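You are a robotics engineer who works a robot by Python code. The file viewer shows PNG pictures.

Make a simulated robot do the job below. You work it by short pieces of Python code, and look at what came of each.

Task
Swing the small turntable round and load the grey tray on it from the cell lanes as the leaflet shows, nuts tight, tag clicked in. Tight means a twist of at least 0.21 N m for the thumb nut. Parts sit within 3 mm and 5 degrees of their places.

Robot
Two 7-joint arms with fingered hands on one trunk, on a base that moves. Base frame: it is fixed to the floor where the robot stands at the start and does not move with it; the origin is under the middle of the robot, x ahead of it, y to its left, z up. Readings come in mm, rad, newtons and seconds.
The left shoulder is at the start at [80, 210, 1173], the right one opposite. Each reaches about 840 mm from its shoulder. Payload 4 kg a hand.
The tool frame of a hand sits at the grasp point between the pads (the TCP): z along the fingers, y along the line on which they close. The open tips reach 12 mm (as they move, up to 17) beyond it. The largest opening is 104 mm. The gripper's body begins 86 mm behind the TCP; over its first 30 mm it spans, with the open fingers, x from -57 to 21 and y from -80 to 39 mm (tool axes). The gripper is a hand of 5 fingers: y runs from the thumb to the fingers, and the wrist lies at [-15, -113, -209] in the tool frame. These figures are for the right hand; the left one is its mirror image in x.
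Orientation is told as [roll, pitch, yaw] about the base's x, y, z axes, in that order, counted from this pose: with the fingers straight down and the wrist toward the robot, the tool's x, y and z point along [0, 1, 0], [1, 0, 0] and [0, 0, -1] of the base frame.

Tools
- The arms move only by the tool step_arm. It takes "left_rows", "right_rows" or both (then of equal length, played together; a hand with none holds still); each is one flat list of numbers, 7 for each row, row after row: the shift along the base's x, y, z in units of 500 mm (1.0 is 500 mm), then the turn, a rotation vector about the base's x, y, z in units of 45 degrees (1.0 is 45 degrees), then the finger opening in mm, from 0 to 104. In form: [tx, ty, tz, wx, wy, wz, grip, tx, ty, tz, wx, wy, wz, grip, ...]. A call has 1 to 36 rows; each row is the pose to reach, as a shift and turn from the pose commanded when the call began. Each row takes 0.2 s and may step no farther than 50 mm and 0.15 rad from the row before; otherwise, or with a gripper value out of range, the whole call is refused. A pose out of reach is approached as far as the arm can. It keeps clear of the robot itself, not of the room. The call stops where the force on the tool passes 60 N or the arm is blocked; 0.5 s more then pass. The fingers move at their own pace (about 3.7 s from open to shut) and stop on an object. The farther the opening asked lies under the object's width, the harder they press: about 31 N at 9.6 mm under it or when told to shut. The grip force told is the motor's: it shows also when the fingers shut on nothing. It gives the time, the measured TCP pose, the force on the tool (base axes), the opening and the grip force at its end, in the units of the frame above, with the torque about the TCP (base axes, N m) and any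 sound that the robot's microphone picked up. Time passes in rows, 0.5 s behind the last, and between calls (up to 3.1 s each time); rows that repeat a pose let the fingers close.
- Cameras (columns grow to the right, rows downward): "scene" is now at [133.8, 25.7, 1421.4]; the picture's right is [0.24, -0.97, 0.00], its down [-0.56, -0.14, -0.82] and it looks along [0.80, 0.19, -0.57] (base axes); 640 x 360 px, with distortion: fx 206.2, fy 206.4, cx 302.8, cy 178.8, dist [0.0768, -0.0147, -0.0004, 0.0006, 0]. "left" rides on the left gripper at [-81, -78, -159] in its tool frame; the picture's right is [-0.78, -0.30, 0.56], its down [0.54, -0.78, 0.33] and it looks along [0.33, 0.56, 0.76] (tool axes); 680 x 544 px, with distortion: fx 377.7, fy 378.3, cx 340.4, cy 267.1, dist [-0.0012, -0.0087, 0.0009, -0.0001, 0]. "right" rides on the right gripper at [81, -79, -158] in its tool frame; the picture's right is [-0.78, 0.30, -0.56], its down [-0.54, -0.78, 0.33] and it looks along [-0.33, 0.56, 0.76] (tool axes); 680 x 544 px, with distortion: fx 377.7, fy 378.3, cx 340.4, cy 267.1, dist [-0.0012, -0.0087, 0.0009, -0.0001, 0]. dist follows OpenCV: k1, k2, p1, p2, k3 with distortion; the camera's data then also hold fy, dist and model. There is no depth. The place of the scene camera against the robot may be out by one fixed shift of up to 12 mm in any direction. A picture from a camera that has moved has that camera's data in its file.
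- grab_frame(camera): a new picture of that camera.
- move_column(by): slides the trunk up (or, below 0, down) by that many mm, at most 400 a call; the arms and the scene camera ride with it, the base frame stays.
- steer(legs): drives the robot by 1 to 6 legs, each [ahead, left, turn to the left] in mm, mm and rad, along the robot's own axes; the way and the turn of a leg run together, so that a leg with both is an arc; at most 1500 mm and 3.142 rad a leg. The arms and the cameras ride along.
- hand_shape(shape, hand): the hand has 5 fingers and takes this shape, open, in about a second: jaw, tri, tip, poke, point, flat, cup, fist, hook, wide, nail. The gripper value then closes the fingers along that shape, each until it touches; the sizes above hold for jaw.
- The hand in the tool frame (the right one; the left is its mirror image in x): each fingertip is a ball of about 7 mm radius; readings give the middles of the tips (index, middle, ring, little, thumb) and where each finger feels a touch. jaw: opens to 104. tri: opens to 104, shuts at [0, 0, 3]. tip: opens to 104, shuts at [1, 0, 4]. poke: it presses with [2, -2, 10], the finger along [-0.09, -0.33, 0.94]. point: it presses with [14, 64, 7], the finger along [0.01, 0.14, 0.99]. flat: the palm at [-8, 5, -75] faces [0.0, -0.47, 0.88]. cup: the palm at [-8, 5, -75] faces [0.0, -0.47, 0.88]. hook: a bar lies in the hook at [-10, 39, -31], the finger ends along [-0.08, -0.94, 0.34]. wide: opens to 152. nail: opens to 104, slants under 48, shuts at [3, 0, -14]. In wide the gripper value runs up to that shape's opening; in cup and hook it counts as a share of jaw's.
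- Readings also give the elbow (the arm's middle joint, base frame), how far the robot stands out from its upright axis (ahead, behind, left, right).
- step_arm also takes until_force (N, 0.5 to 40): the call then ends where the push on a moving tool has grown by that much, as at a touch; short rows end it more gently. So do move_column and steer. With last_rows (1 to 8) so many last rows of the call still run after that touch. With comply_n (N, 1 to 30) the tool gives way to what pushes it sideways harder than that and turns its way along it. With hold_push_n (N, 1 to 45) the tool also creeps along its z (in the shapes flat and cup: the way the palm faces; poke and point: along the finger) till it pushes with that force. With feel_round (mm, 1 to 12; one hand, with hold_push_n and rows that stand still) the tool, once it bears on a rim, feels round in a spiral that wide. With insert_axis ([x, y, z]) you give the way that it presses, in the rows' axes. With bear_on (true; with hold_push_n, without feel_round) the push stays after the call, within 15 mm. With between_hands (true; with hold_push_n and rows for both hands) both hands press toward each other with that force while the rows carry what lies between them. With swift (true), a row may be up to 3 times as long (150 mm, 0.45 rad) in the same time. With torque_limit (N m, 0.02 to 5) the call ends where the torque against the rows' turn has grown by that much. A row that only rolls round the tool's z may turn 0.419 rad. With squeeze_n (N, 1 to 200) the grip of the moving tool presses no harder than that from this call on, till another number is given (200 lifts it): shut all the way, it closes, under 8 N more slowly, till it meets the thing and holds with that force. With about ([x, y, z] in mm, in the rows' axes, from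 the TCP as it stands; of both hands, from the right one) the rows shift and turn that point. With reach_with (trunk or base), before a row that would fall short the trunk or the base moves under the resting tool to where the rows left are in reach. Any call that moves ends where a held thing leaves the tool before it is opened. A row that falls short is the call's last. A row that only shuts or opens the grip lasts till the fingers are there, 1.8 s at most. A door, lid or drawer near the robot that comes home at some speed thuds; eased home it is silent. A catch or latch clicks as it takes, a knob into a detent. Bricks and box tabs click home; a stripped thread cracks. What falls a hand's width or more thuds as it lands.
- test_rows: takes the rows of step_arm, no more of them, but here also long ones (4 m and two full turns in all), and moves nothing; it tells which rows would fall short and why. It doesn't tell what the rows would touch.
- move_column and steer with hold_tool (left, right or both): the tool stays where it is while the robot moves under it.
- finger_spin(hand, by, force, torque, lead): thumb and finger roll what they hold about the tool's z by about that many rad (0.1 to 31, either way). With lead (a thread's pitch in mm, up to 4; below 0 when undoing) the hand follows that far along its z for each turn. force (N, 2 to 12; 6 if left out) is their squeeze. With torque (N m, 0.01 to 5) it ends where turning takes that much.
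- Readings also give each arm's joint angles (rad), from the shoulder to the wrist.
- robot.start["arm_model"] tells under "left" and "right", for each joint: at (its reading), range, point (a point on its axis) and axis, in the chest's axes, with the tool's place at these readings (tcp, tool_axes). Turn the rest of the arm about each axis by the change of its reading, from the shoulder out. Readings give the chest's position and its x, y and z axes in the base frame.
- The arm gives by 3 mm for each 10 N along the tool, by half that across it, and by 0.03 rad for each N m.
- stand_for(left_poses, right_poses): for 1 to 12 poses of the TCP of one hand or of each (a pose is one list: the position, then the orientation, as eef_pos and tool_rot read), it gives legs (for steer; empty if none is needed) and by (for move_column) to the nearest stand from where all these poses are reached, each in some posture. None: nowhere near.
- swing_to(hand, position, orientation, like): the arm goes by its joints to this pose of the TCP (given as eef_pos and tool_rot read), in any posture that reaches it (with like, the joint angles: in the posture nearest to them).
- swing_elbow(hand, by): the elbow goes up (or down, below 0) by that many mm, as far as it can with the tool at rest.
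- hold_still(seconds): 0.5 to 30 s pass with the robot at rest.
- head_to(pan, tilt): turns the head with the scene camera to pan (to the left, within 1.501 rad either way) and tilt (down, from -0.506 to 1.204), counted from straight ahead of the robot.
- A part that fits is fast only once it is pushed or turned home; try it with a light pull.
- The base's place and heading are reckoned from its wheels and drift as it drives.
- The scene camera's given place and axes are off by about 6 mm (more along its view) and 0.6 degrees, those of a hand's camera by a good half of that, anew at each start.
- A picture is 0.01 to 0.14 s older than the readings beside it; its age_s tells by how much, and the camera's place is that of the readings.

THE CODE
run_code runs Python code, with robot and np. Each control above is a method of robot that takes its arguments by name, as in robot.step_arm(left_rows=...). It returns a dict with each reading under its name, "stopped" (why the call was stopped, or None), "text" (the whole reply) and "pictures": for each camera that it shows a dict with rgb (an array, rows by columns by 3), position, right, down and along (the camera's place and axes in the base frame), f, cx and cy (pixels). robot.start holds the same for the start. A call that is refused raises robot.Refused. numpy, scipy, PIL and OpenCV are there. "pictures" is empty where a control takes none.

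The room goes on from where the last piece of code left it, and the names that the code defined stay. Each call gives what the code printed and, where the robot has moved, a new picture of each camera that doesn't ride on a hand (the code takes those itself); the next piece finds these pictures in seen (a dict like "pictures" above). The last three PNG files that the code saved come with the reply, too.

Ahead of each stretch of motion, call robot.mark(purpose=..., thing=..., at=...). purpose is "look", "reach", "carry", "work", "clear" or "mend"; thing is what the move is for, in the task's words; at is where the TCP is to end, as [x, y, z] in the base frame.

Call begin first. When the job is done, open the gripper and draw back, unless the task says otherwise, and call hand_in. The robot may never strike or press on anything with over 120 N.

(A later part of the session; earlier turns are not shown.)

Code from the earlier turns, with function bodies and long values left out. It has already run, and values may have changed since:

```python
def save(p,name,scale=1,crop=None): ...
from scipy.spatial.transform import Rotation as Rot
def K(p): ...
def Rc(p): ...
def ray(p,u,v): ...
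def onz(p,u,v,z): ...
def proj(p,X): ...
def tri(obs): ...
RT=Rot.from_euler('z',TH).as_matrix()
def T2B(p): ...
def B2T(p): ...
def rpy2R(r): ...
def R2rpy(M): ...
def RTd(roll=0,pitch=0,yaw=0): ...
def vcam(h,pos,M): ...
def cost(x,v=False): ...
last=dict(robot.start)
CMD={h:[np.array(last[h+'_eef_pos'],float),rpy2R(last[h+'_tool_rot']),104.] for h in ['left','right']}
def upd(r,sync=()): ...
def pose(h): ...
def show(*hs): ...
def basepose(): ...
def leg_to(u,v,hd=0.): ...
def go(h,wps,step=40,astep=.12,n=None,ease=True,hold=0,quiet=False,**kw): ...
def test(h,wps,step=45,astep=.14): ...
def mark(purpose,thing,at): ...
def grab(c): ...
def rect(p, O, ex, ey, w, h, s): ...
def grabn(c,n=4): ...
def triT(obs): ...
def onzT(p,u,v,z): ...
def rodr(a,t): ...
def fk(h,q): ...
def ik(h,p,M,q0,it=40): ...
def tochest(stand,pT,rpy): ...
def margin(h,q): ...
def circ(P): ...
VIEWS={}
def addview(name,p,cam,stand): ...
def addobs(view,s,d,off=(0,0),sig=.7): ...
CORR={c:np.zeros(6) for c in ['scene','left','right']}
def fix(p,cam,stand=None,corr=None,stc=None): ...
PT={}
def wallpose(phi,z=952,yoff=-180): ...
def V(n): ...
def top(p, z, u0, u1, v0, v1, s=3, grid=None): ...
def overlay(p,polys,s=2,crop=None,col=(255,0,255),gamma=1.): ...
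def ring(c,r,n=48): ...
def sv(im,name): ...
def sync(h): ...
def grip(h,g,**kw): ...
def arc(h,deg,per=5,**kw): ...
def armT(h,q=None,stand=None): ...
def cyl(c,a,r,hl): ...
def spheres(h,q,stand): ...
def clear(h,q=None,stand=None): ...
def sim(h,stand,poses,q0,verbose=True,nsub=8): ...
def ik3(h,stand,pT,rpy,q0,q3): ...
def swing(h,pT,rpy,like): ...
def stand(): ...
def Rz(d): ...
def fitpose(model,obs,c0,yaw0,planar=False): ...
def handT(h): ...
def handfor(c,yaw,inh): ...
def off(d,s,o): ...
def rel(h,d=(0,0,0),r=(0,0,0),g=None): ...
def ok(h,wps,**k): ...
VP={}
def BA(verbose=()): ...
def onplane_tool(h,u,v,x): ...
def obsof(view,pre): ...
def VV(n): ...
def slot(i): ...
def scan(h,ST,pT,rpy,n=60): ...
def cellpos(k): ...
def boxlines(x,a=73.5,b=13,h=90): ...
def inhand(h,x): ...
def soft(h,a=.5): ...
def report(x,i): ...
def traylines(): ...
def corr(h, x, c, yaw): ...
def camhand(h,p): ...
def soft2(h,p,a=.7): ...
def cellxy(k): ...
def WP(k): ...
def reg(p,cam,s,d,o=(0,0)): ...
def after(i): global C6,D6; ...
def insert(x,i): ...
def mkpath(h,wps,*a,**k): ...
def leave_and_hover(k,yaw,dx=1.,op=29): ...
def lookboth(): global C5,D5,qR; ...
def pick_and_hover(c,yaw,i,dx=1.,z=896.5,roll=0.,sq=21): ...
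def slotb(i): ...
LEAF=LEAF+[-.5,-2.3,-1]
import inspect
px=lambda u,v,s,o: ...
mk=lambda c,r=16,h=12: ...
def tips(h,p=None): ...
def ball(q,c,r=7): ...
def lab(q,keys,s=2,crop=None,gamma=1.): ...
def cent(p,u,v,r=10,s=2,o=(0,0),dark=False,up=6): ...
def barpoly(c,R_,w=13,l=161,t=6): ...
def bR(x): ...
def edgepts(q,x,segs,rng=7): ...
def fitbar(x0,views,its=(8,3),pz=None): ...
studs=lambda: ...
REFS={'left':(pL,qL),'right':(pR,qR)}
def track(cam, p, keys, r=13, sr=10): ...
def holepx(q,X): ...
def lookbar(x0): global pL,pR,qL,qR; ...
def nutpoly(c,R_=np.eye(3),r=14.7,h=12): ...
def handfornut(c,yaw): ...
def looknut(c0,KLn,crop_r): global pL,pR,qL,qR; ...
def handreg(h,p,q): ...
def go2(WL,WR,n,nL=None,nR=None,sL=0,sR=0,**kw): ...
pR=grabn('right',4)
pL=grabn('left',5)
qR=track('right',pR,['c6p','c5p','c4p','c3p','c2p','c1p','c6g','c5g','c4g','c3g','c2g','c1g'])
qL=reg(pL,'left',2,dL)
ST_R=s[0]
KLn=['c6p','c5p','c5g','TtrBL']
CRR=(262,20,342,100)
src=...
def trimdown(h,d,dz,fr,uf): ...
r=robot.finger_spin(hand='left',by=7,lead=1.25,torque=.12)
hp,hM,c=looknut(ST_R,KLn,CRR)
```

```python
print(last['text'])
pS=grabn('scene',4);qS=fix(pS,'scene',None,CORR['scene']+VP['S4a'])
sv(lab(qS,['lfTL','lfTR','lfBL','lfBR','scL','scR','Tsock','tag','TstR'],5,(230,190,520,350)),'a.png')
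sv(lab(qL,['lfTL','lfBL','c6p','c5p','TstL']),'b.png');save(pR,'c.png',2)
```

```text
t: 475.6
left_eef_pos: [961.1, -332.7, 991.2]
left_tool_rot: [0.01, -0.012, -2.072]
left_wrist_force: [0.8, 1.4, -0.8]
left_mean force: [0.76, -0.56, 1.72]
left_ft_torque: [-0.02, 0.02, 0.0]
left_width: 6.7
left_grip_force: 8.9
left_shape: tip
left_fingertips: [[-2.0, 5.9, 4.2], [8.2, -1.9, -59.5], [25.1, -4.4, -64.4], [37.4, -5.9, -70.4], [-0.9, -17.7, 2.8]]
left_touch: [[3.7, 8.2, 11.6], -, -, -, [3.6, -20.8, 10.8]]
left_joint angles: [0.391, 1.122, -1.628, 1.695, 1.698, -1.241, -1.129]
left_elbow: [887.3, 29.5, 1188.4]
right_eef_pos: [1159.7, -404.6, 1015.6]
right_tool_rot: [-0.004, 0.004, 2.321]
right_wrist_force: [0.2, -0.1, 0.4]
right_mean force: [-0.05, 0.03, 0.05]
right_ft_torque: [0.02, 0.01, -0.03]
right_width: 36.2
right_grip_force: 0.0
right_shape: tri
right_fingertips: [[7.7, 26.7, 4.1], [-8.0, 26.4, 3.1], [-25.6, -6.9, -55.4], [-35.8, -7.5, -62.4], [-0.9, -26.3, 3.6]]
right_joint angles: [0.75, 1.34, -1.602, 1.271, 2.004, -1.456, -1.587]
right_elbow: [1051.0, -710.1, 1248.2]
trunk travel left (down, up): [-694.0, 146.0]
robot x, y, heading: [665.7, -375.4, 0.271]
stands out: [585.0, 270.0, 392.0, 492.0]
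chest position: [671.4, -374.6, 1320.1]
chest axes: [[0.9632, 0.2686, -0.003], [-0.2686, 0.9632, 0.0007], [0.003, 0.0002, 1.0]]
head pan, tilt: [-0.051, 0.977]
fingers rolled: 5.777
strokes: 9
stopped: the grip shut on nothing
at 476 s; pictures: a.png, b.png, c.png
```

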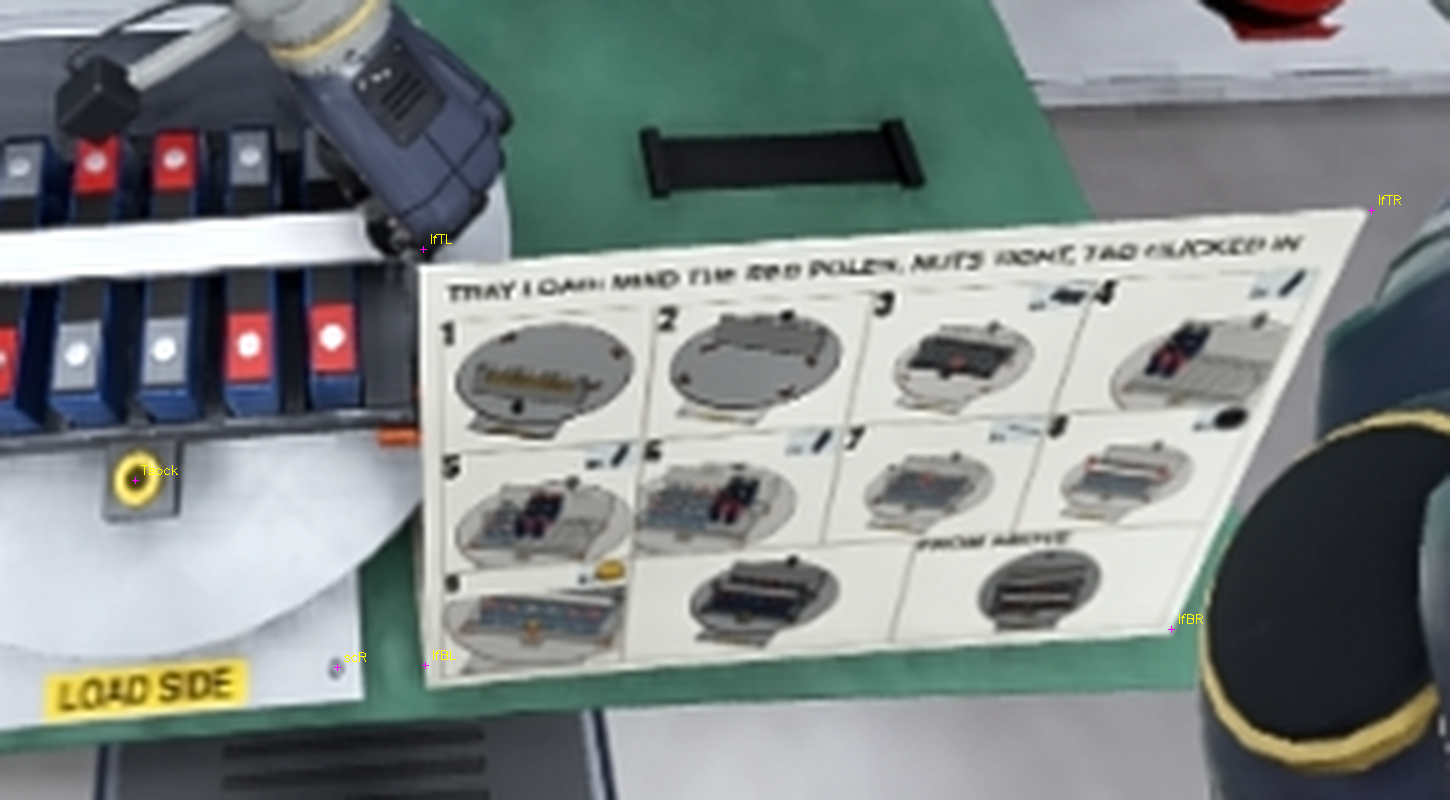

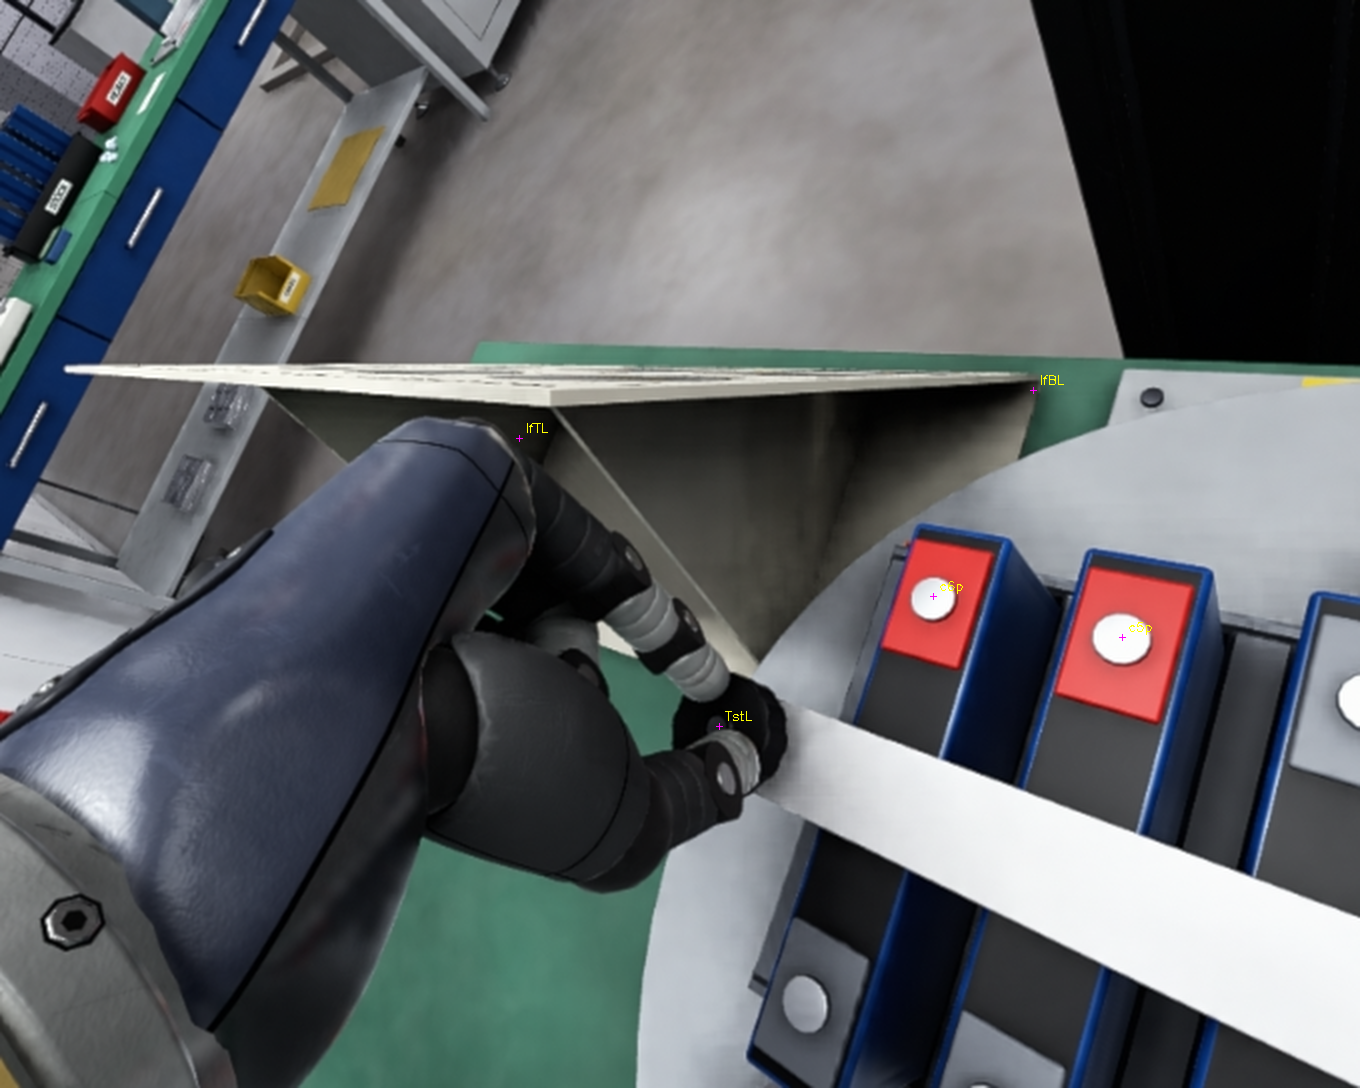

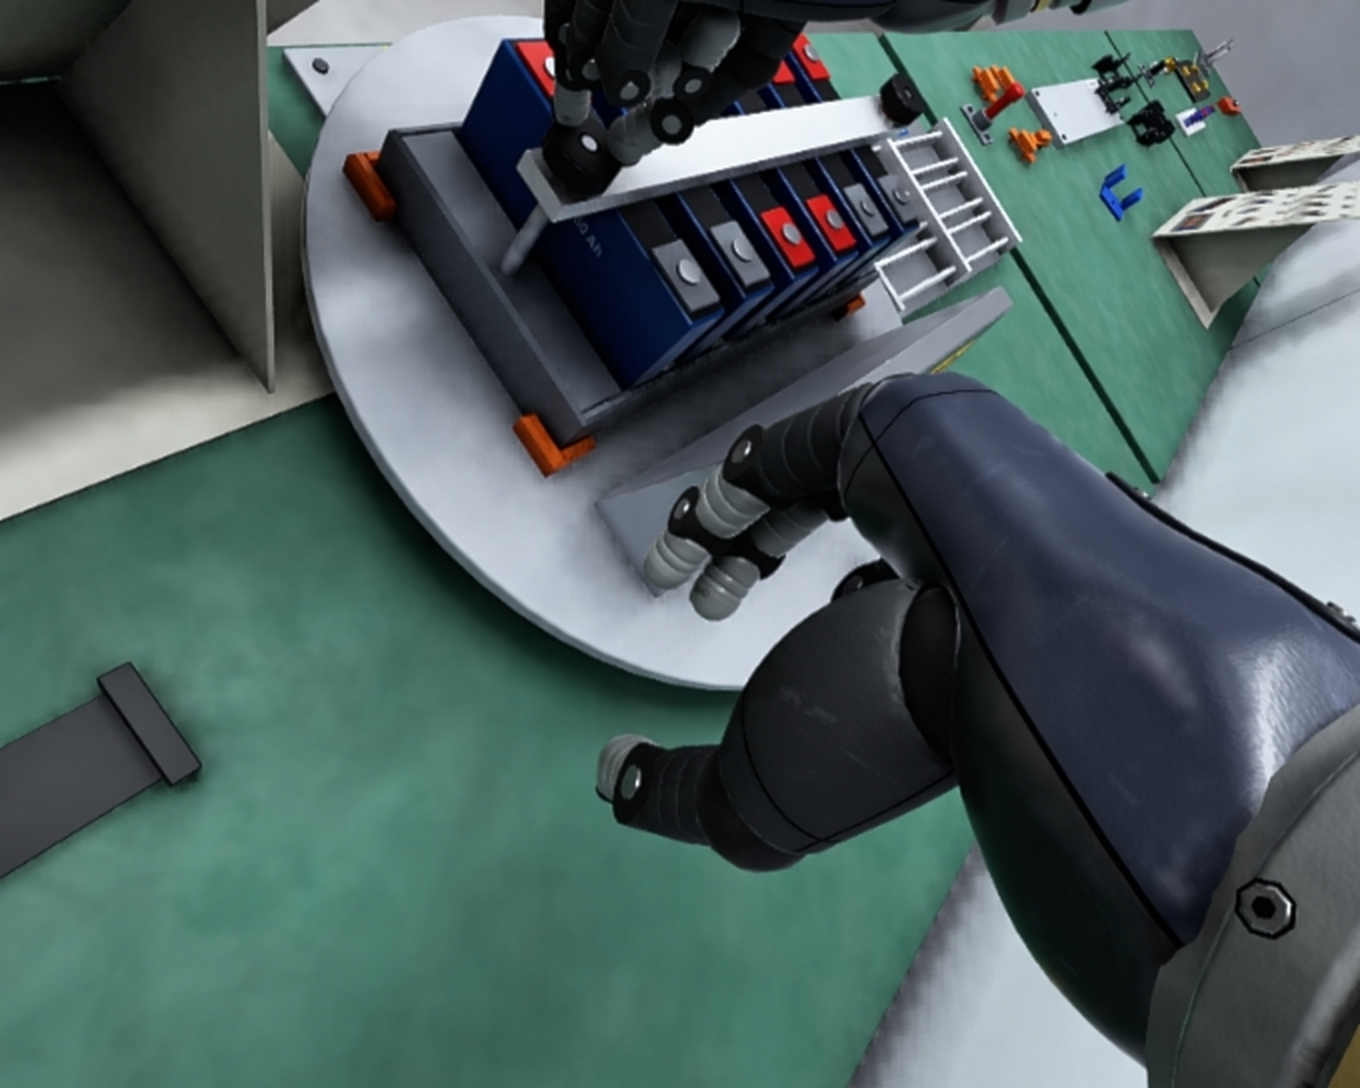

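```python
print(triT([(qS,*px(419,266,5,(230,190))),(qL,*px(551,391,2,(0,0)))]),onzT(qS,*px(428,688,5,(230,190)),808))
offL=hp-B2T(CMD['left'][0])
CMD['left'][0]=T2B(hp);CMD['left'][1]=RT@hM;CMD['left'][2]=0
NC=np.array([-.3,-1.1,0])
def onnut(S,yaw,z): return np.r_[(S-RT.T@RTd(0,0,yaw)@NC)[:2],z]
W=[(onnut(ST_R,-130,995),(0,0,-130),30),(onnut(ST_R,-90,996),(0,0,-90),40),(onnut(ST_R,-45,994),(0,0,-45),40)]
ok('left',W+[(onnut(ST_R,-45,978.5),None,None),(onnut(ST_R,-100,978.5),(0,0,-100),None)])
mark('mend','thumb nut',onnut(ST_R,-45,978.5))
go('left',W,n=14);print(clear('left'))
KLn=['c6p','c5p','c5g','c6g','TtrBL']
hp,hM,c=looknut(ST_R,KLn,CRR);sv(lab(qL,['lfTL','c6p','c5p','c5g','TtrBL','TstL'],gamma=.7),'b.png')
```

```text
(array([ 777.3, -599.5, 1067.7]), [1.5, 1.5]) [ 625.6 -600.6  808. ]
t 478.9 stopped None []
left T [ 828.6 -596.2  995.3] [ -0.1   0.2 -45.2] F(T) [ 0.3 -0.6  0.4] M [0.   0.   0.02] w 39.5 gf 0.1 q [0.557, 0.754, -1.789, 2.182, 0.311, -1.417, 0.794] elb [ 783. -221. 1104.]
(24, 'hand')
left ['c6p']
reg left [ 0.5 -0.2 -0.   0.2  0.5 -0.3] 0.07
right ['c6p', 'c6g', 'c5g', 'c4g', 'c3g', 'c2g', 'c1g']
reg right [-0.9 -0.2 -0.  -0.7 -2.2  0.8] 0.21
hand [ 828.13 -595.7   995.64] [ -0.27   0.32 -45.13] nut top (if as gripped) - stud [ 0.02  0.65 14.36]
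at 479 s; pictures: scene, a.png, b.png
```

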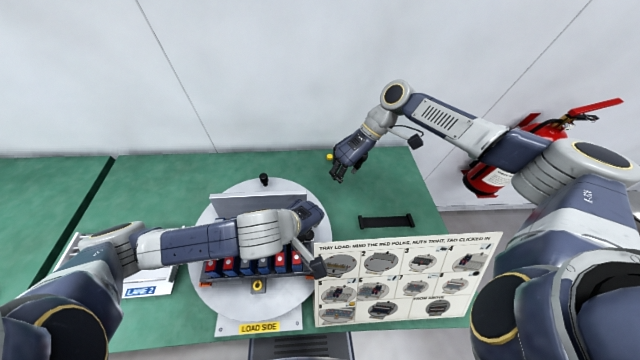

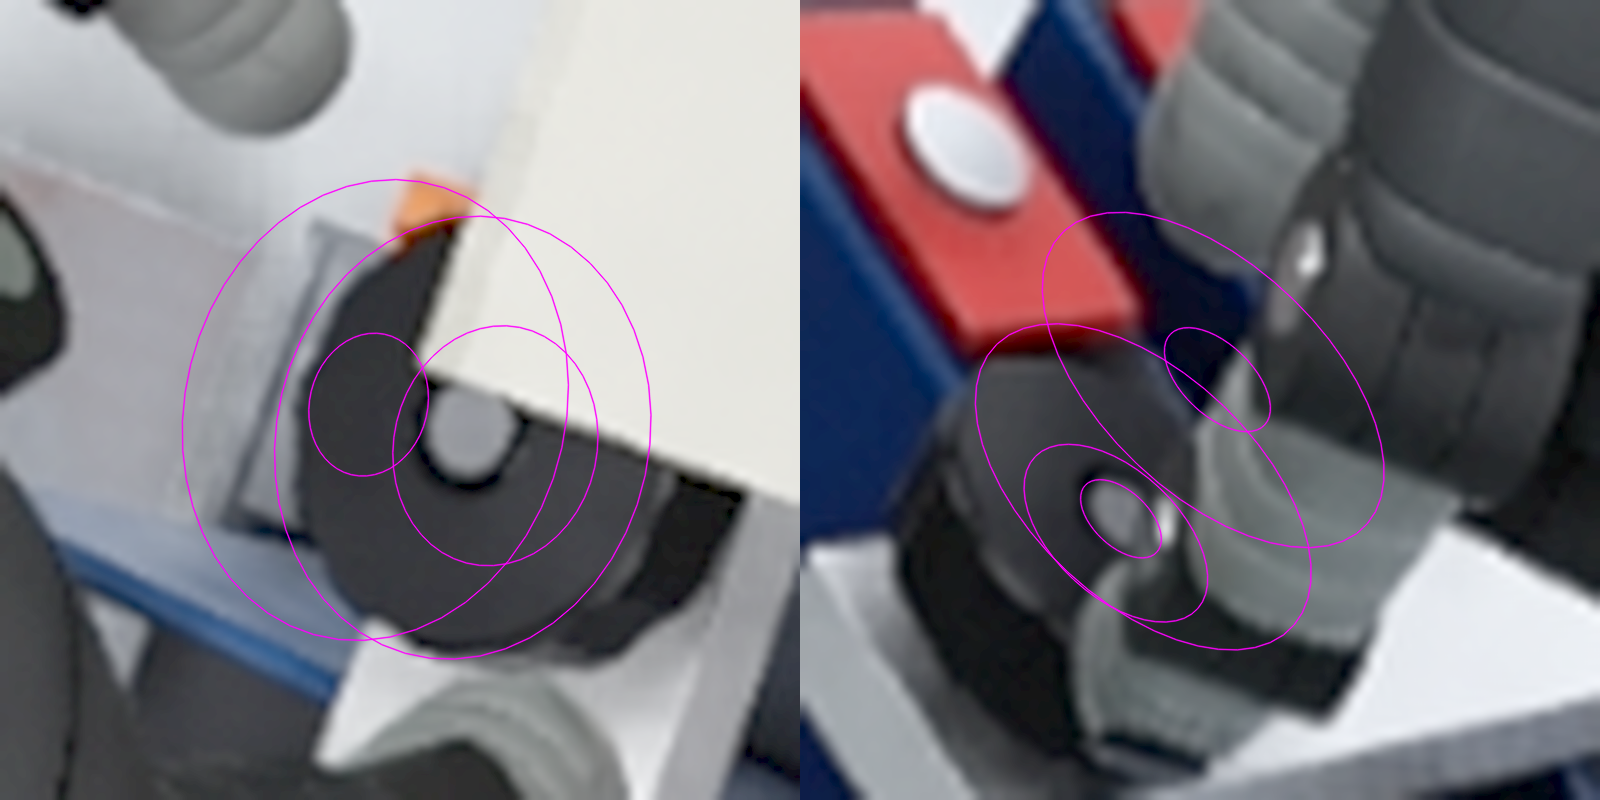

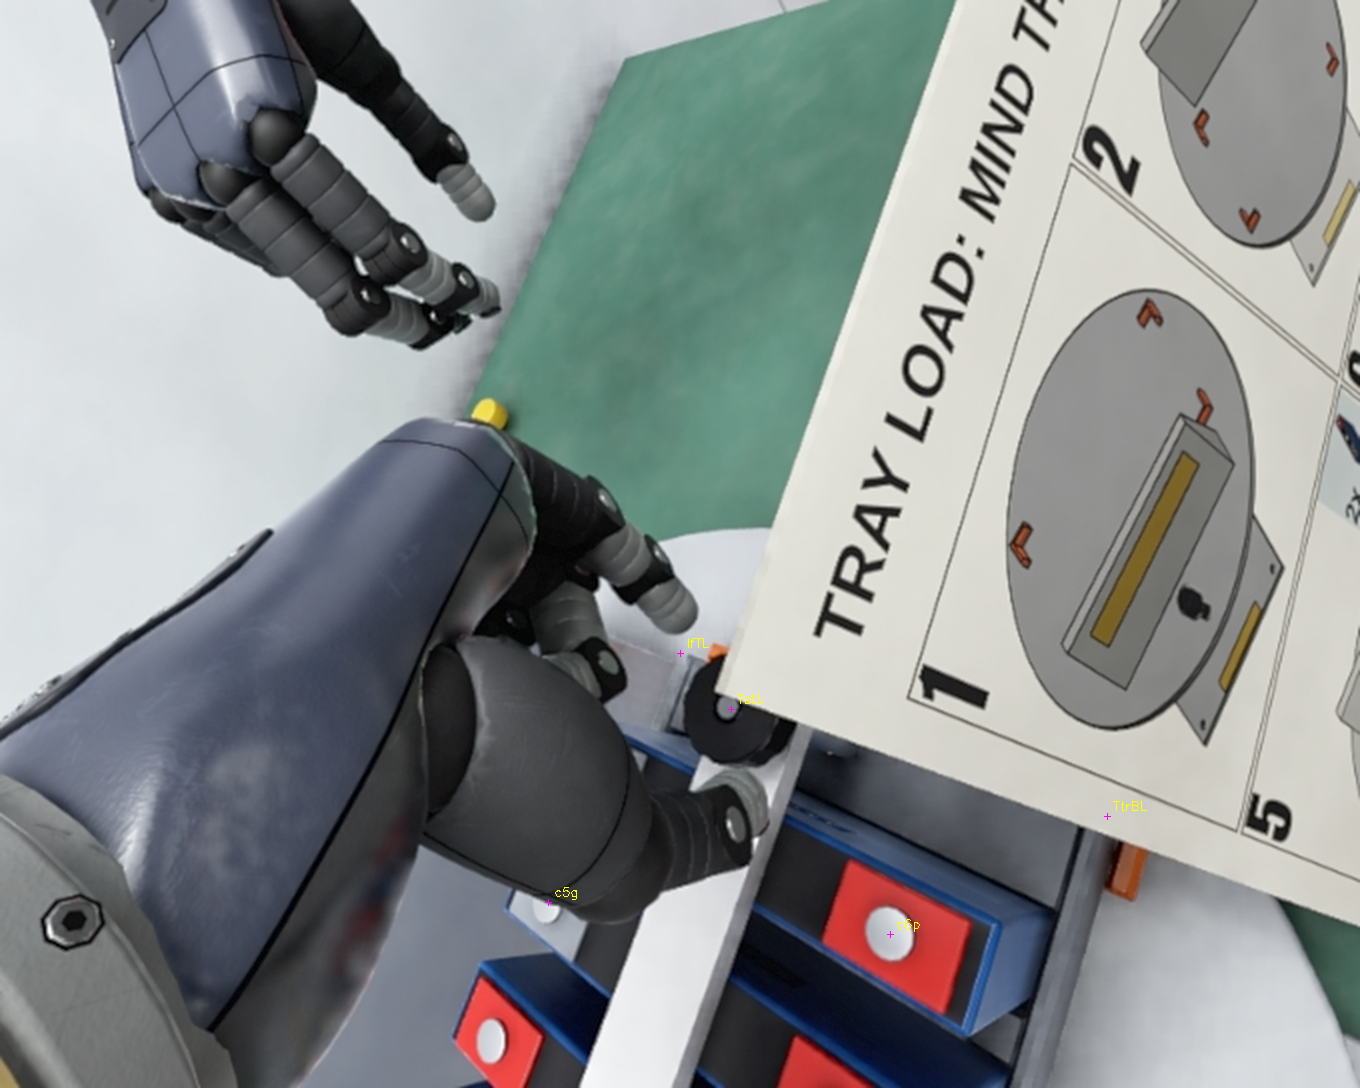

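```python
LEAF[:,0]-=7*np.clip((LEAF[:,1]+1022)/420,0,1);LEAF[:,1]+=2
from scipy.spatial import cKDTree
LT=cKDTree(LEAF)
s=onzT(qL,*px(469,428,8,(305,300)),hp[2]-13.3);print(hM.T@(s-hp),last['left_fingertips'])
NC=np.array([-.2,-.6,0]);d=np.r_[(s-hp-hM@NC)[:2],-16.3];print(d)
mark('work','thumb nut',onnut(ST_R,-45,978.5))
go('left',[rel('left',d)],n=4,until_force=4)
grip('left',0,squeeze_n=22,n=1,hold=3);print(last['left_fingertips'],last.get('left_mean force'))
hp,hM,c=looknut(ST_R,KLn,CRR);print(clear('left'))
```

```text
[-0.031 -0.578 13.344] [[0.0, 26.7, 4.2], [9.4, -3.1, -47.2], [25.3, -7.6, -56.3], [37.2, -7.1, -62.6], [-0.5, -27.0, 2.7]]
[  0.038   0.114 -16.3  ]
t 480.1 stopped None []
left T [ 828.2 -594.4  978.5] [ -0.1   0.2 -45.3] F(T) [-0.1  0.2  0.1] M [ 0.02 -0.01 -0.01] w 39.5 gf 0.0 q [0.602, 0.74, -1.859, 2.15, 0.272, -1.36, 0.794] elb [ 778. -217. 1102.]
t 482.1 stopped None []
left T [ 827.9 -594.7  978.4] [ -0.2   0.3 -45.4] F(T) [-0.6 -0.9  0. ] M [-0.   -0.04 -0.03] w 21.1 gf 21.7 q [0.602, 0.74, -1.861, 2.15, 0.272, -1.358, 0.794] elb [ 778. -217. 1102.]
   left_touch [[-0.4, 13.2, 4.6], None, None, None, [-0.4, -13.6, 2.4]]
[[0.0, 17.6, 4.0], [8.9, -4.2, -57.0], [24.7, -5.6, -64.7], [36.6, -6.4, -69.6], [-0.2, -18.6, 3.1]] [-0.13, -0.32, 0.01]
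left ['c6p', 'c5g']
reg left [0.  1.3 0.7 0.3 1.9 1.1] 0.62
right ['c6p', 'c6g', 'c5g', 'c4g', 'c3g', 'c2g']
reg right [-0.7 -0.2  0.1 -0.5 -2.5  0.8] 0.23
hand [ 828.68 -595.04  978.02] [ -0.2    0.19 -45.37] nut top (if as gripped) - stud [ 0.57  1.31 -3.26]
(19, 'hand')
at 482 s; pictures: scene, a.png
```

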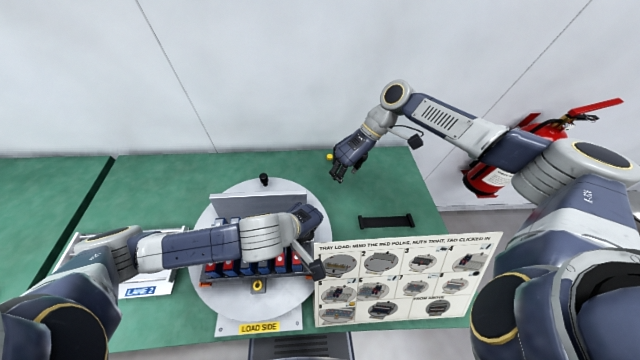

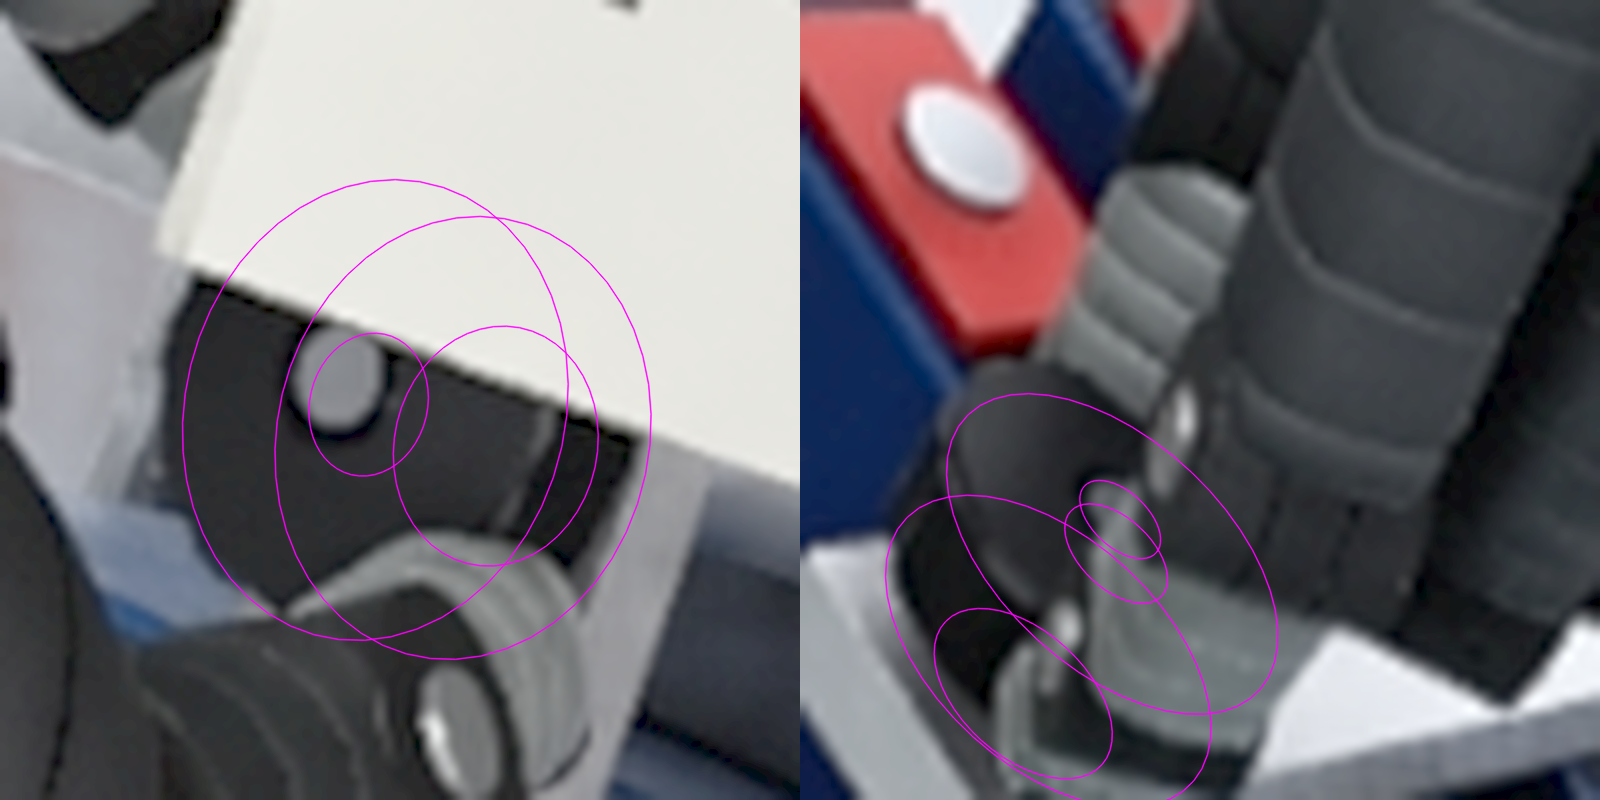

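```python
def twist(h,deg,lim,stepr=.07,**kw):
    n=int(np.ceil(abs(np.radians(deg))/stepr));rows=[[0,0,0,0,0,deg*(i+1)/n/45,CMD[h][2]] for i in range(n)]
    ab=CMD[h][1]@NC
    r=robot.step_arm(**{h+'_rows':[float(x) for x in np.ravel(rows)]},about=[float(x) for x in ab],**({'torque_limit':lim} if lim else {}),**kw)
    upd(r,sync=[h]);show(h);print(last[h+'_fingertips'],r['text'].split('head pan')[1]);return r
twist('left',-55,.27)
hp,hM,c=looknut(ST_R,KLn,CRR);print(clear('left'))
```

```text
t 484.8 stopped stopped in row 8 (left hand): the torque grew by the amount asked; the commanded pose is now the measured one []
left T [ 828.3 -594.5  978.3] [  0.1  -0.1 -70.9] F(T) [-0.9  1.3  0.4] M [-0.05  0.01  0.29] w 20.9 gf 22.3 q [0.644, 0.972, -1.864, 2.087, 0.703, -1.026, 0.351] elb [ 805. -185. 1153.]
   left_touch [[-1.3, 14.0, 4.1], None, None, None, [-2.2, -13.7, 2.6]]
[[0.0, 17.6, 4.0], [8.4, -3.1, -59.2], [25.0, -4.8, -66.4], [37.0, -6.6, -71.9], [-2.9, -18.7, 3.0]] , tilt: [-0.051, 0.977]
stopped in row 8 (left hand): the torque grew by the amount asked; the commanded pose is now the measured one
left ['c6p', 'c5g', 'TtrBL']
reg left [-0.5  0.4  1.3 -0.2 -2.1 -0.8] 0.26
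right ['c6p', 'c6g', 'c5g', 'c4g', 'c3g', 'c2g', 'c1g']
reg right [-0.2 -0.1  0.6 -0.3 -1.6 -1.1] 0.23
hand [ 829.81 -595.06  977.52] [  0.17   0.   -70.76] nut top (if as gripped) - stud [ 2.18  1.73 -3.77]
(28, 'hand')
at 485 s; pictures: scene, a.png
```

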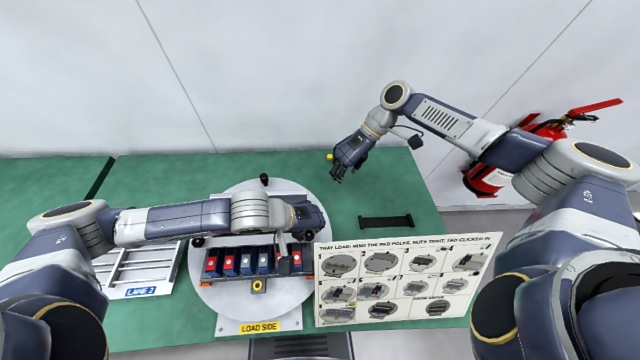

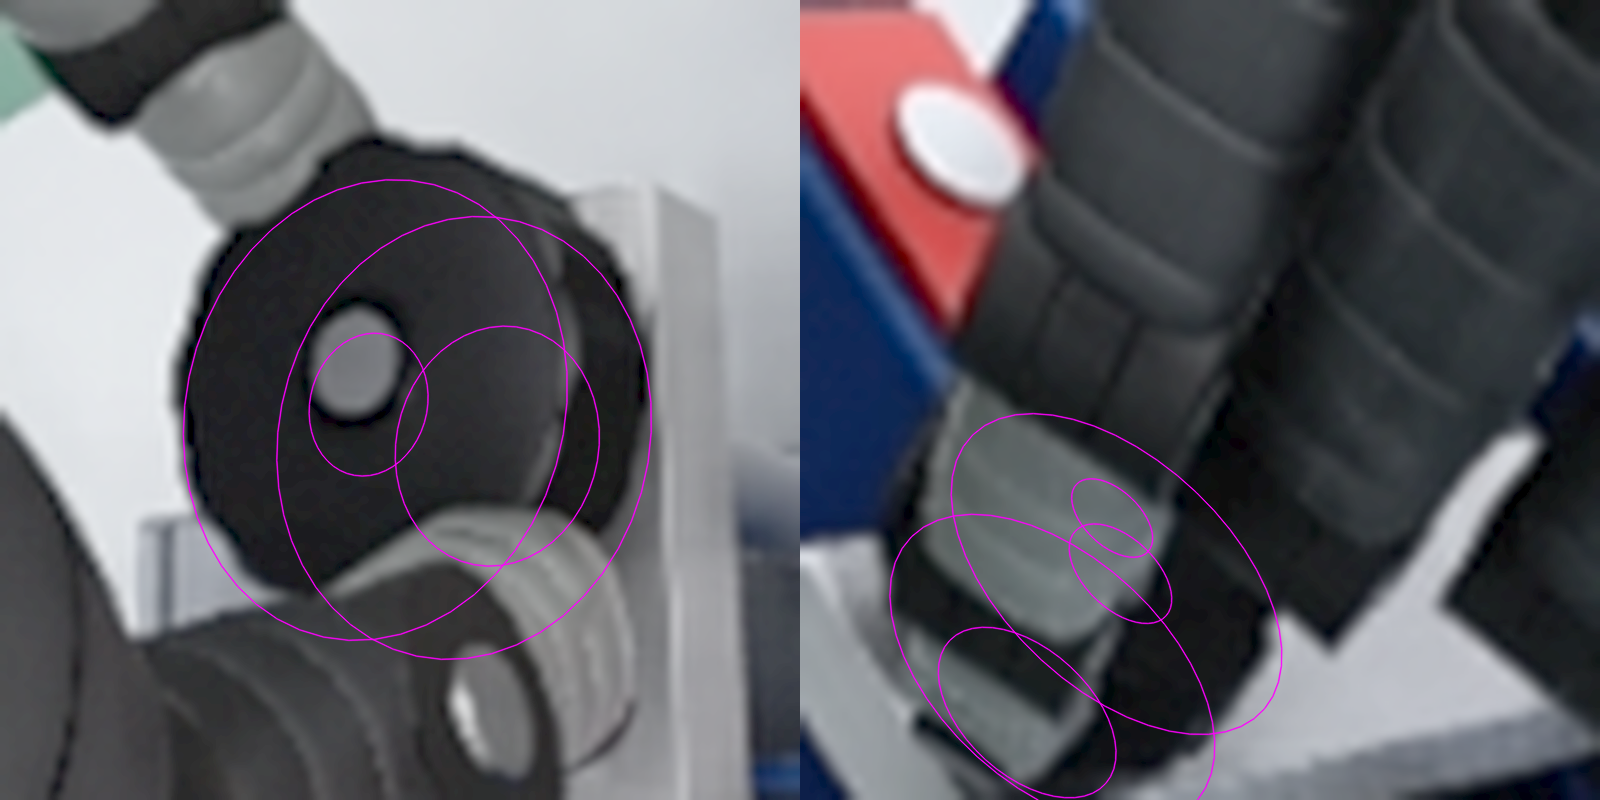

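```python
rs=[robot.grab_frame(camera='scene') for i in range(6)];print(list(rs[0].keys())[:30]);print([r.get('left_ft_torque') for r in rs])
```

```text
['stopped', 'text', 'taken', 'pictures']
[None, None, None, None, None, None]
at 485 s; pictures: none, as the robot has not moved
```

```python
twist('left',-4,.07,stepr=.03)
```

```text
t 485.7 stopped None []
left T [ 828.2 -594.8  978.5] [ -0.1  -0.1 -74.5] F(T) [-1.4  1.   1.5] M [ 0.01 -0.04  0.34] w 20.7 gf 22.1 q [0.637, 1.005, -1.859, 2.07, 0.782, -0.99, 0.271] elb [ 813. -184. 1159.]
   left_touch [[-1.2, 14.5, 4.4], None, None, None, [-0.9, -13.8, 3.0]]
[[0.0, 17.6, 4.0], [8.4, -3.1, -59.2], [25.0, -4.8, -66.4], [37.0, -6.6, -71.9], [-2.9, -18.7, 3.0]] , tilt: [-0.051, 0.977]
at 486 s; pictures: scene
```

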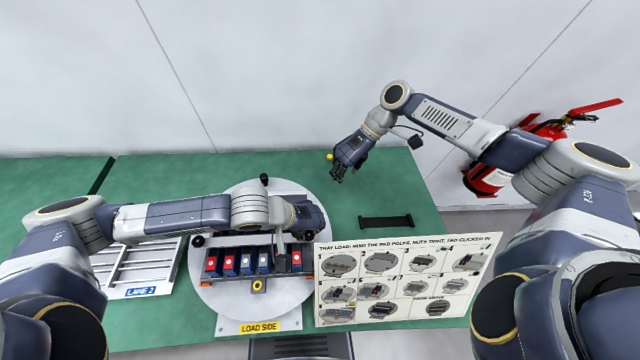

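```python
def lean(yaw,a):
    # hand leaning toward its +x side by a degrees about the pinch axis
    return RTd(0,0,yaw)@Rot.from_euler('y',-a,degrees=True).as_matrix()
print('wrist off',(RT.T@lean(90,30)@[-15,-113,-209]).round(0))
ST=stand()
print('left nut');sim('left',ST,[((835,-590,1010),(0,0,-75)),((845,-450,1015),(0,0,-70)),((834,-304,1000),(0,0,-65)),((834,-304,978),(0,0,-65)),((834,-304,978),(0,0,-130)),((834,-304,978),(0,0,-190)),((834,-304,978),(0,0,-230))],last['left_joint angles'])
TG=PT['tag'];SK=PT['Tsock'];print(TG,SK)
print('A');ST2=(ST[0],ST[1],ST[2]-35,ST[3])
qs=sim('right',ST2,[((1150,-730,960),(0,0,40)),((1229,-730,860),(0,0,5)),((1229,-730,820),(0,0,5)),((1150,-700,1000),(0,0,-10)),((950,-520,1030),(0,0,-50)),((760,-450,1000),(0,0,-88)),((729,-447,905),(0,0,-91))],last['right_joint angles'])
print('A2');qs=sim('right',ST,[((1150,-700,1000),(0,0,60)),((950,-600,1030),(0,0,150)),((800,-470,1010),(0,0,220)),((729,-447,990),(0,0,269)),((729,-447,905),(0,0,269))],qs[2])
for a in (25,35):
    print('B',a);qs=sim('right',ST,[((1150,-730,960),lean(60,a*.7)),((1229,-730,860),lean(36,a)),((1229,-730,820),lean(36,a)),((1150,-700,1000),lean(50,a)),((950,-450,1050),lean(80,a)),((729,-420,1030),lean(89,a)),((729,-447,905),lean(89,a))],last['right_joint angles'])
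```

```text
wrist off [ -92. -113.  188.]
left nut
[ 835 -590 1010] [  0   0 -75] err 0.000 m 0.47 [ 0.63  1.08 -1.76  2.1   0.91 -1.03  0.24] elb [ 822. -178. 1182.] wr [ 820. -476. 1219.] (29, 'hand')
[ 845 -450 1015] [  0   0 -70] err 0.000 m 0.33 [ 1.26  1.28 -1.92  2.23  1.25 -0.86 -0.21] elb [ 691.  -67. 1239.] wr [ 820. -338. 1224.] (39, 'hand')
[ 834 -304 1000] [  0   0 -65] err 0.000 m 0.08 [ 1.79  1.39 -1.97  2.1   1.74 -0.88 -0.96] elb [ 540.  -58. 1275.] wr [ 800. -195. 1209.] (142, 'hand')
[ 834 -304  978] [  0   0 -65] err 0.000 m 0.09 [ 1.78  1.35 -2.03  2.06  1.7  -0.85 -0.99] elb [ 542.  -60. 1263.] wr [ 800. -195. 1187.] (262, 'hand')
[ 834 -304  978] [   0    0 -130] err 0.000 m 0.56 [ 1.3   1.36 -1.9   1.75  1.94 -1.44 -1.85] elb [ 681.  -59. 1263.] wr [ 918. -227. 1187.] (245, 'hand')
[ 834 -304  978] [   0    0 -190] err 0.000 m 0.28 [ 0.92  1.42 -1.95  1.75  1.77 -1.72 -2.44] elb [ 785. -102. 1283.] wr [ 943. -339. 1187.] (236, 'hand')
[ 834 -304  978] [   0    0 -230] err 0.001 m 0.20 [ 0.76  1.48 -2.04  1.9   1.54 -1.77 -2.8 ] elb [ 824. -132. 1302.] wr [ 896. -401. 1187.] (206, 'wrist')
[1228.85  -730.816  817.128] [ 729.166 -446.77   888.959]
A
[1150 -730  960] [ 0  0 40] err 0.000 m 0.77 [ 0.65  1.4  -1.75  1.13  1.69 -0.72 -0.33] elb [ 822. -966. 1236.] wr [1073. -814. 1169.] (73, 'elbow')
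[1229 -730  860] [0 0 5] err 0.000 m 0.60 [ 0.27  1.27 -1.94  0.64  1.35 -0.51  0.53] elb [ 874. -869. 1204.] wr [1117. -755. 1069.] (94, 'elbow')
[1229 -730  820] [0 0 5] err 0.001 m 0.44 [ 0.2   1.17 -1.91  0.47  1.4  -0.45  0.41] elb [ 871. -848. 1175.] wr [1117. -755. 1029.] (70, 'elbow')
[1150 -700 1000] [  0   0 -10] err 0.001 m 0.49 [ 0.43  1.67 -1.98  1.34  1.09 -0.94  1.35] elb [ 862. -913. 1322.] wr [1036. -695. 1209.] (92, 'elbow')
[ 950 -520 1030] [  0   0 -50] err 0.000 m 0.17 [-0.21  1.66 -1.83  1.47  1.3  -1.84  2.49] elb [ 900. -731. 1316.] wr [ 866. -443. 1239.] (131, 'hand')
[ 760 -450 1000] [  0   0 -88] err 0.135 m 0.00 [-0.91  1.93 -2.57  1.19  2.48 -1.58  3.  ] elb [ 786. -561. 1405.] wr [ 775. -329. 1214.] (73, 'hand')
[ 729 -447  905] [  0   0 -91] err 0.208 m 0.00 [-0.99  1.6  -2.57  0.92  2.44 -1.55  3.  ] elb [ 782. -526. 1311.] wr [ 768. -307. 1106.] (118, 'hand')
A2
[1150 -700 1000] [ 0  0 60] err 0.001 m 0.83 [ 0.54  1.34 -1.59  0.94  1.87 -0.93 -0.84] elb [ 840. -939. 1251.] wr [1106. -806. 1209.] (103, 'elbow')
[ 950 -600 1030] [  0   0 150] err 0.000 m 0.38 [ 0.31  1.36 -1.57  1.18  2.01 -1.63 -1.77] elb [ 874. -882. 1258.] wr [1056. -644. 1239.] (117, 'elbow')
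[ 800 -470 1010] [  0   0 220] err 0.000 m 0.16 [-0.38  1.37 -1.65  1.16  1.9  -1.85 -2.27] elb [ 886. -683. 1262.] wr [ 877. -386. 1219.] (73, 'hand')
[ 729 -447  990] [  0   0 269] err 0.000 m 0.08 [-0.7   1.39 -1.76  1.25  1.71 -1.92 -2.72] elb [ 846. -596. 1268.] wr [ 716. -333. 1199.] (95, 'hand')
[ 729 -447  905] [  0   0 269] err 0.001 m 0.20 [-0.76  1.24 -1.86  1.09  1.61 -1.78 -2.8 ] elb [ 828. -589. 1227.] wr [ 716. -333. 1114.] (97, 'elbow')
B 25
[1150 -730  960]  err 0.000 m 0.82 [ 0.68  1.28 -1.75  1.18  1.52 -0.61 -0.71] elb [ 810. -968. 1238.] wr [1051. -804. 1164.] (95, 'elbow')
[1229 -730  860]  err 0.000 m 0.60 [ 0.27  1.12 -1.8   0.64  0.91 -0.4   0.09] elb [ 858. -864. 1194.] wr [1093. -736. 1056.] (77, 'elbow')
[1229 -730  820]  err 0.001 m 0.41 [ 0.17  1.05 -1.78  0.44  1.02 -0.3  -0.03] elb [ 857. -836. 1173.] wr [1093. -736. 1016.] (58, 'elbow')
[1150 -700 1000]  err 0.000 m 0.73 [ 0.61  1.42 -1.84  1.39  0.96 -0.63  0.08] elb [ 831. -958. 1279.] wr [1020. -739. 1196.] (69, 'elbow')
[ 950 -450 1050]  err 0.000 m 0.73 [ 0.18  1.43 -1.74  1.8   0.78 -0.92  0.33] elb [ 891. -845. 1282.] wr [ 857. -549. 1246.] (90, 'cam')
[ 729 -420 1030]  err 0.000 m 0.44 [-0.25  1.23 -1.82  2.13  0.41 -1.4   0.77] elb [ 885. -722. 1225.] wr [ 652. -532. 1226.] (110, 'cam')
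[ 729 -447  905]  err 0.000 m 0.35 [-0.13  1.03 -2.22  1.95 -0.01 -1.18  0.94] elb [ 867. -755. 1176.] wr [ 652. -559. 1101.] (31, 'fore')
B 35
[1150 -730  960]  err 0.001 m 0.77 [ 0.71  1.28 -1.8   1.28  1.25 -0.53 -0.52] elb [ 805. -974. 1238.] wr [1030. -792. 1157.] (96, 'elbow')
[1229 -730  860]  err 0.000 m 0.66 [ 0.26  1.01 -1.6   0.7   0.33 -0.51  0.3 ] elb [ 841. -858. 1160.] wr [1074. -710. 1040.] (39, 'elbow')
[1229 -730  820]  err 0.000 m 0.47 [ 0.16  0.96 -1.58  0.5   0.28 -0.39  0.36] elb [ 841. -831. 1147.] wr [1074. -710. 1000.] (28, 'elbow')
[1150 -700 1000]  err 0.000 m 0.88 [ 0.64  1.21 -1.69  1.47  0.55 -0.8   0.09] elb [ 813. -955. 1216.] wr [ 994. -718. 1180.] (28, 'elbow')
[ 950 -450 1050]  err 0.000 m 0.70 [ 0.17  1.2  -1.65  1.86  0.46 -1.13  0.23] elb [ 874. -839. 1212.] wr [ 824. -543. 1230.] (66, 'cam')
[ 729 -420 1030]  err 0.000 m 0.39 [-0.3   0.98 -1.78  2.12  0.11 -1.62  0.56] elb [ 851. -716. 1156.] wr [ 619. -532. 1210.] (42, 'elbow')
[ 729 -447  905]  err 0.000 m 0.35 [-0.13  0.86 -2.21  1.91 -0.21 -1.35  0.8 ] elb [ 839. -758. 1133.] wr [ 619. -559. 1085.] (9, 'fore')
at 486 s; pictures: none, as the robot has not moved
```

```python
ST_L=np.array([834.1,-304.3,981.5])
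mark('clear','thumb nut',(830,-594,1000))
grip('left',38,n=1,hold=2)
pL=grabn('left',2);soft2('left',pL)
WL=[((831,-590,1005),(0,0,-75),40),((842,-450,1016),(0,0,-73),40),(onnut(ST_L,-72,1006)+[1,-8,0],(0,0,-72),40),(onnut(ST_L,-72,995),(0,0,-72),40)]
WR=[((1110,-730,985),(0,0,60),40),((1205,-735,885),(0,0,20),40)]
mark('reach','thumb nut',onnut(ST_L,-72,978.5))
go2(WL,WR,16);print(clear('left'),clear('right'))
REFS['left']=(VIEWS['L4f'][0],reg(VIEWS['L4f'][0],'left',2,dict(c1p=(893,545),c2p=(848,431),c3p=(811,340),c4p=(778,258),c5p=(750,189),c6p=(724,131),c1g=(621,675),c3g=(587,475),c4g=(575,395),c5g=(565,326),c6g=(554,267))))
KLn=['c1p','c2p','c3p','c4p','c4g','c5p','c5g','c6p','c6g']
pL=grabn('left',4);qL=track('left',pL,KLn);hp,hM=handreg('left',pL,qL);print(hp)
sv(overlay(qL,[ring(ST_L,3.2),ring(ST_R,3.2),ring(PT['Tsock'],12)],2,gamma=.7),'a.png')
pR=grabn('right',4);qR=fix(pR,'right');sv(lab(qR,['tag']),'b.png');addview('R4t',pR,'right',4)
sv(overlay(qL,[ring(ST_L,3.2)],8,(305,300,405,400),gamma=.5),'c.png')
```

```text
t 487.4 stopped None []
left T [ 828.5 -594.4  978.7] [ -0.1   0.  -75. ] F(T) [-0.4 -0.6  0.4] M [ 0.01 -0.01 -0.01] w 36.3 gf 0.1 q [0.637, 1.011, -1.857, 2.068, 0.794, -0.984, 0.258] elb [ 815. -181. 1165.]
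offset [ 0.8 -0.1  0. ] [ 0.1  0.1 -0.5]
t 491.6 stopped None []
left T [ 835.9 -305.9  995.7] [  0.1  -0.1 -72.4] F(T) [-0.7 -1.2 -0.5] M [-0.03  0.02  0.01] w 37.6 gf 0.1 q [1.749, 1.356, -1.944, 2.061, 1.775, -0.974, -1.087] elb [ 553.  -56. 1264.]
right T [1206.5 -734.4  886.5] [ 0.1  0.2 20.2] F(T) [-0.2 -0.4 -0.1] M [ 0.01  0.01 -0.01] w 36.2 gf 0.0 q [0.403, 1.216, -1.819, 0.717, 1.517, -0.501, -0.01] elb [ 855. -900. 1219.]
(258, 'hand') (96, 'elbow')
reg left [-2.  -0.3  0.8  0.1 -3.3 -2.4] 0.68
left ['c1p', 'c2p', 'c3p', 'c4p', 'c4g', 'c5p', 'c5g', 'c6g']
reg left [ 0.7 -0.3 -0.4 -0.2 -0.4 -1.7] 0.33
[ 834.632 -305.382  994.494]
at 492 s; pictures: scene, a.png, b.png, c.png
```

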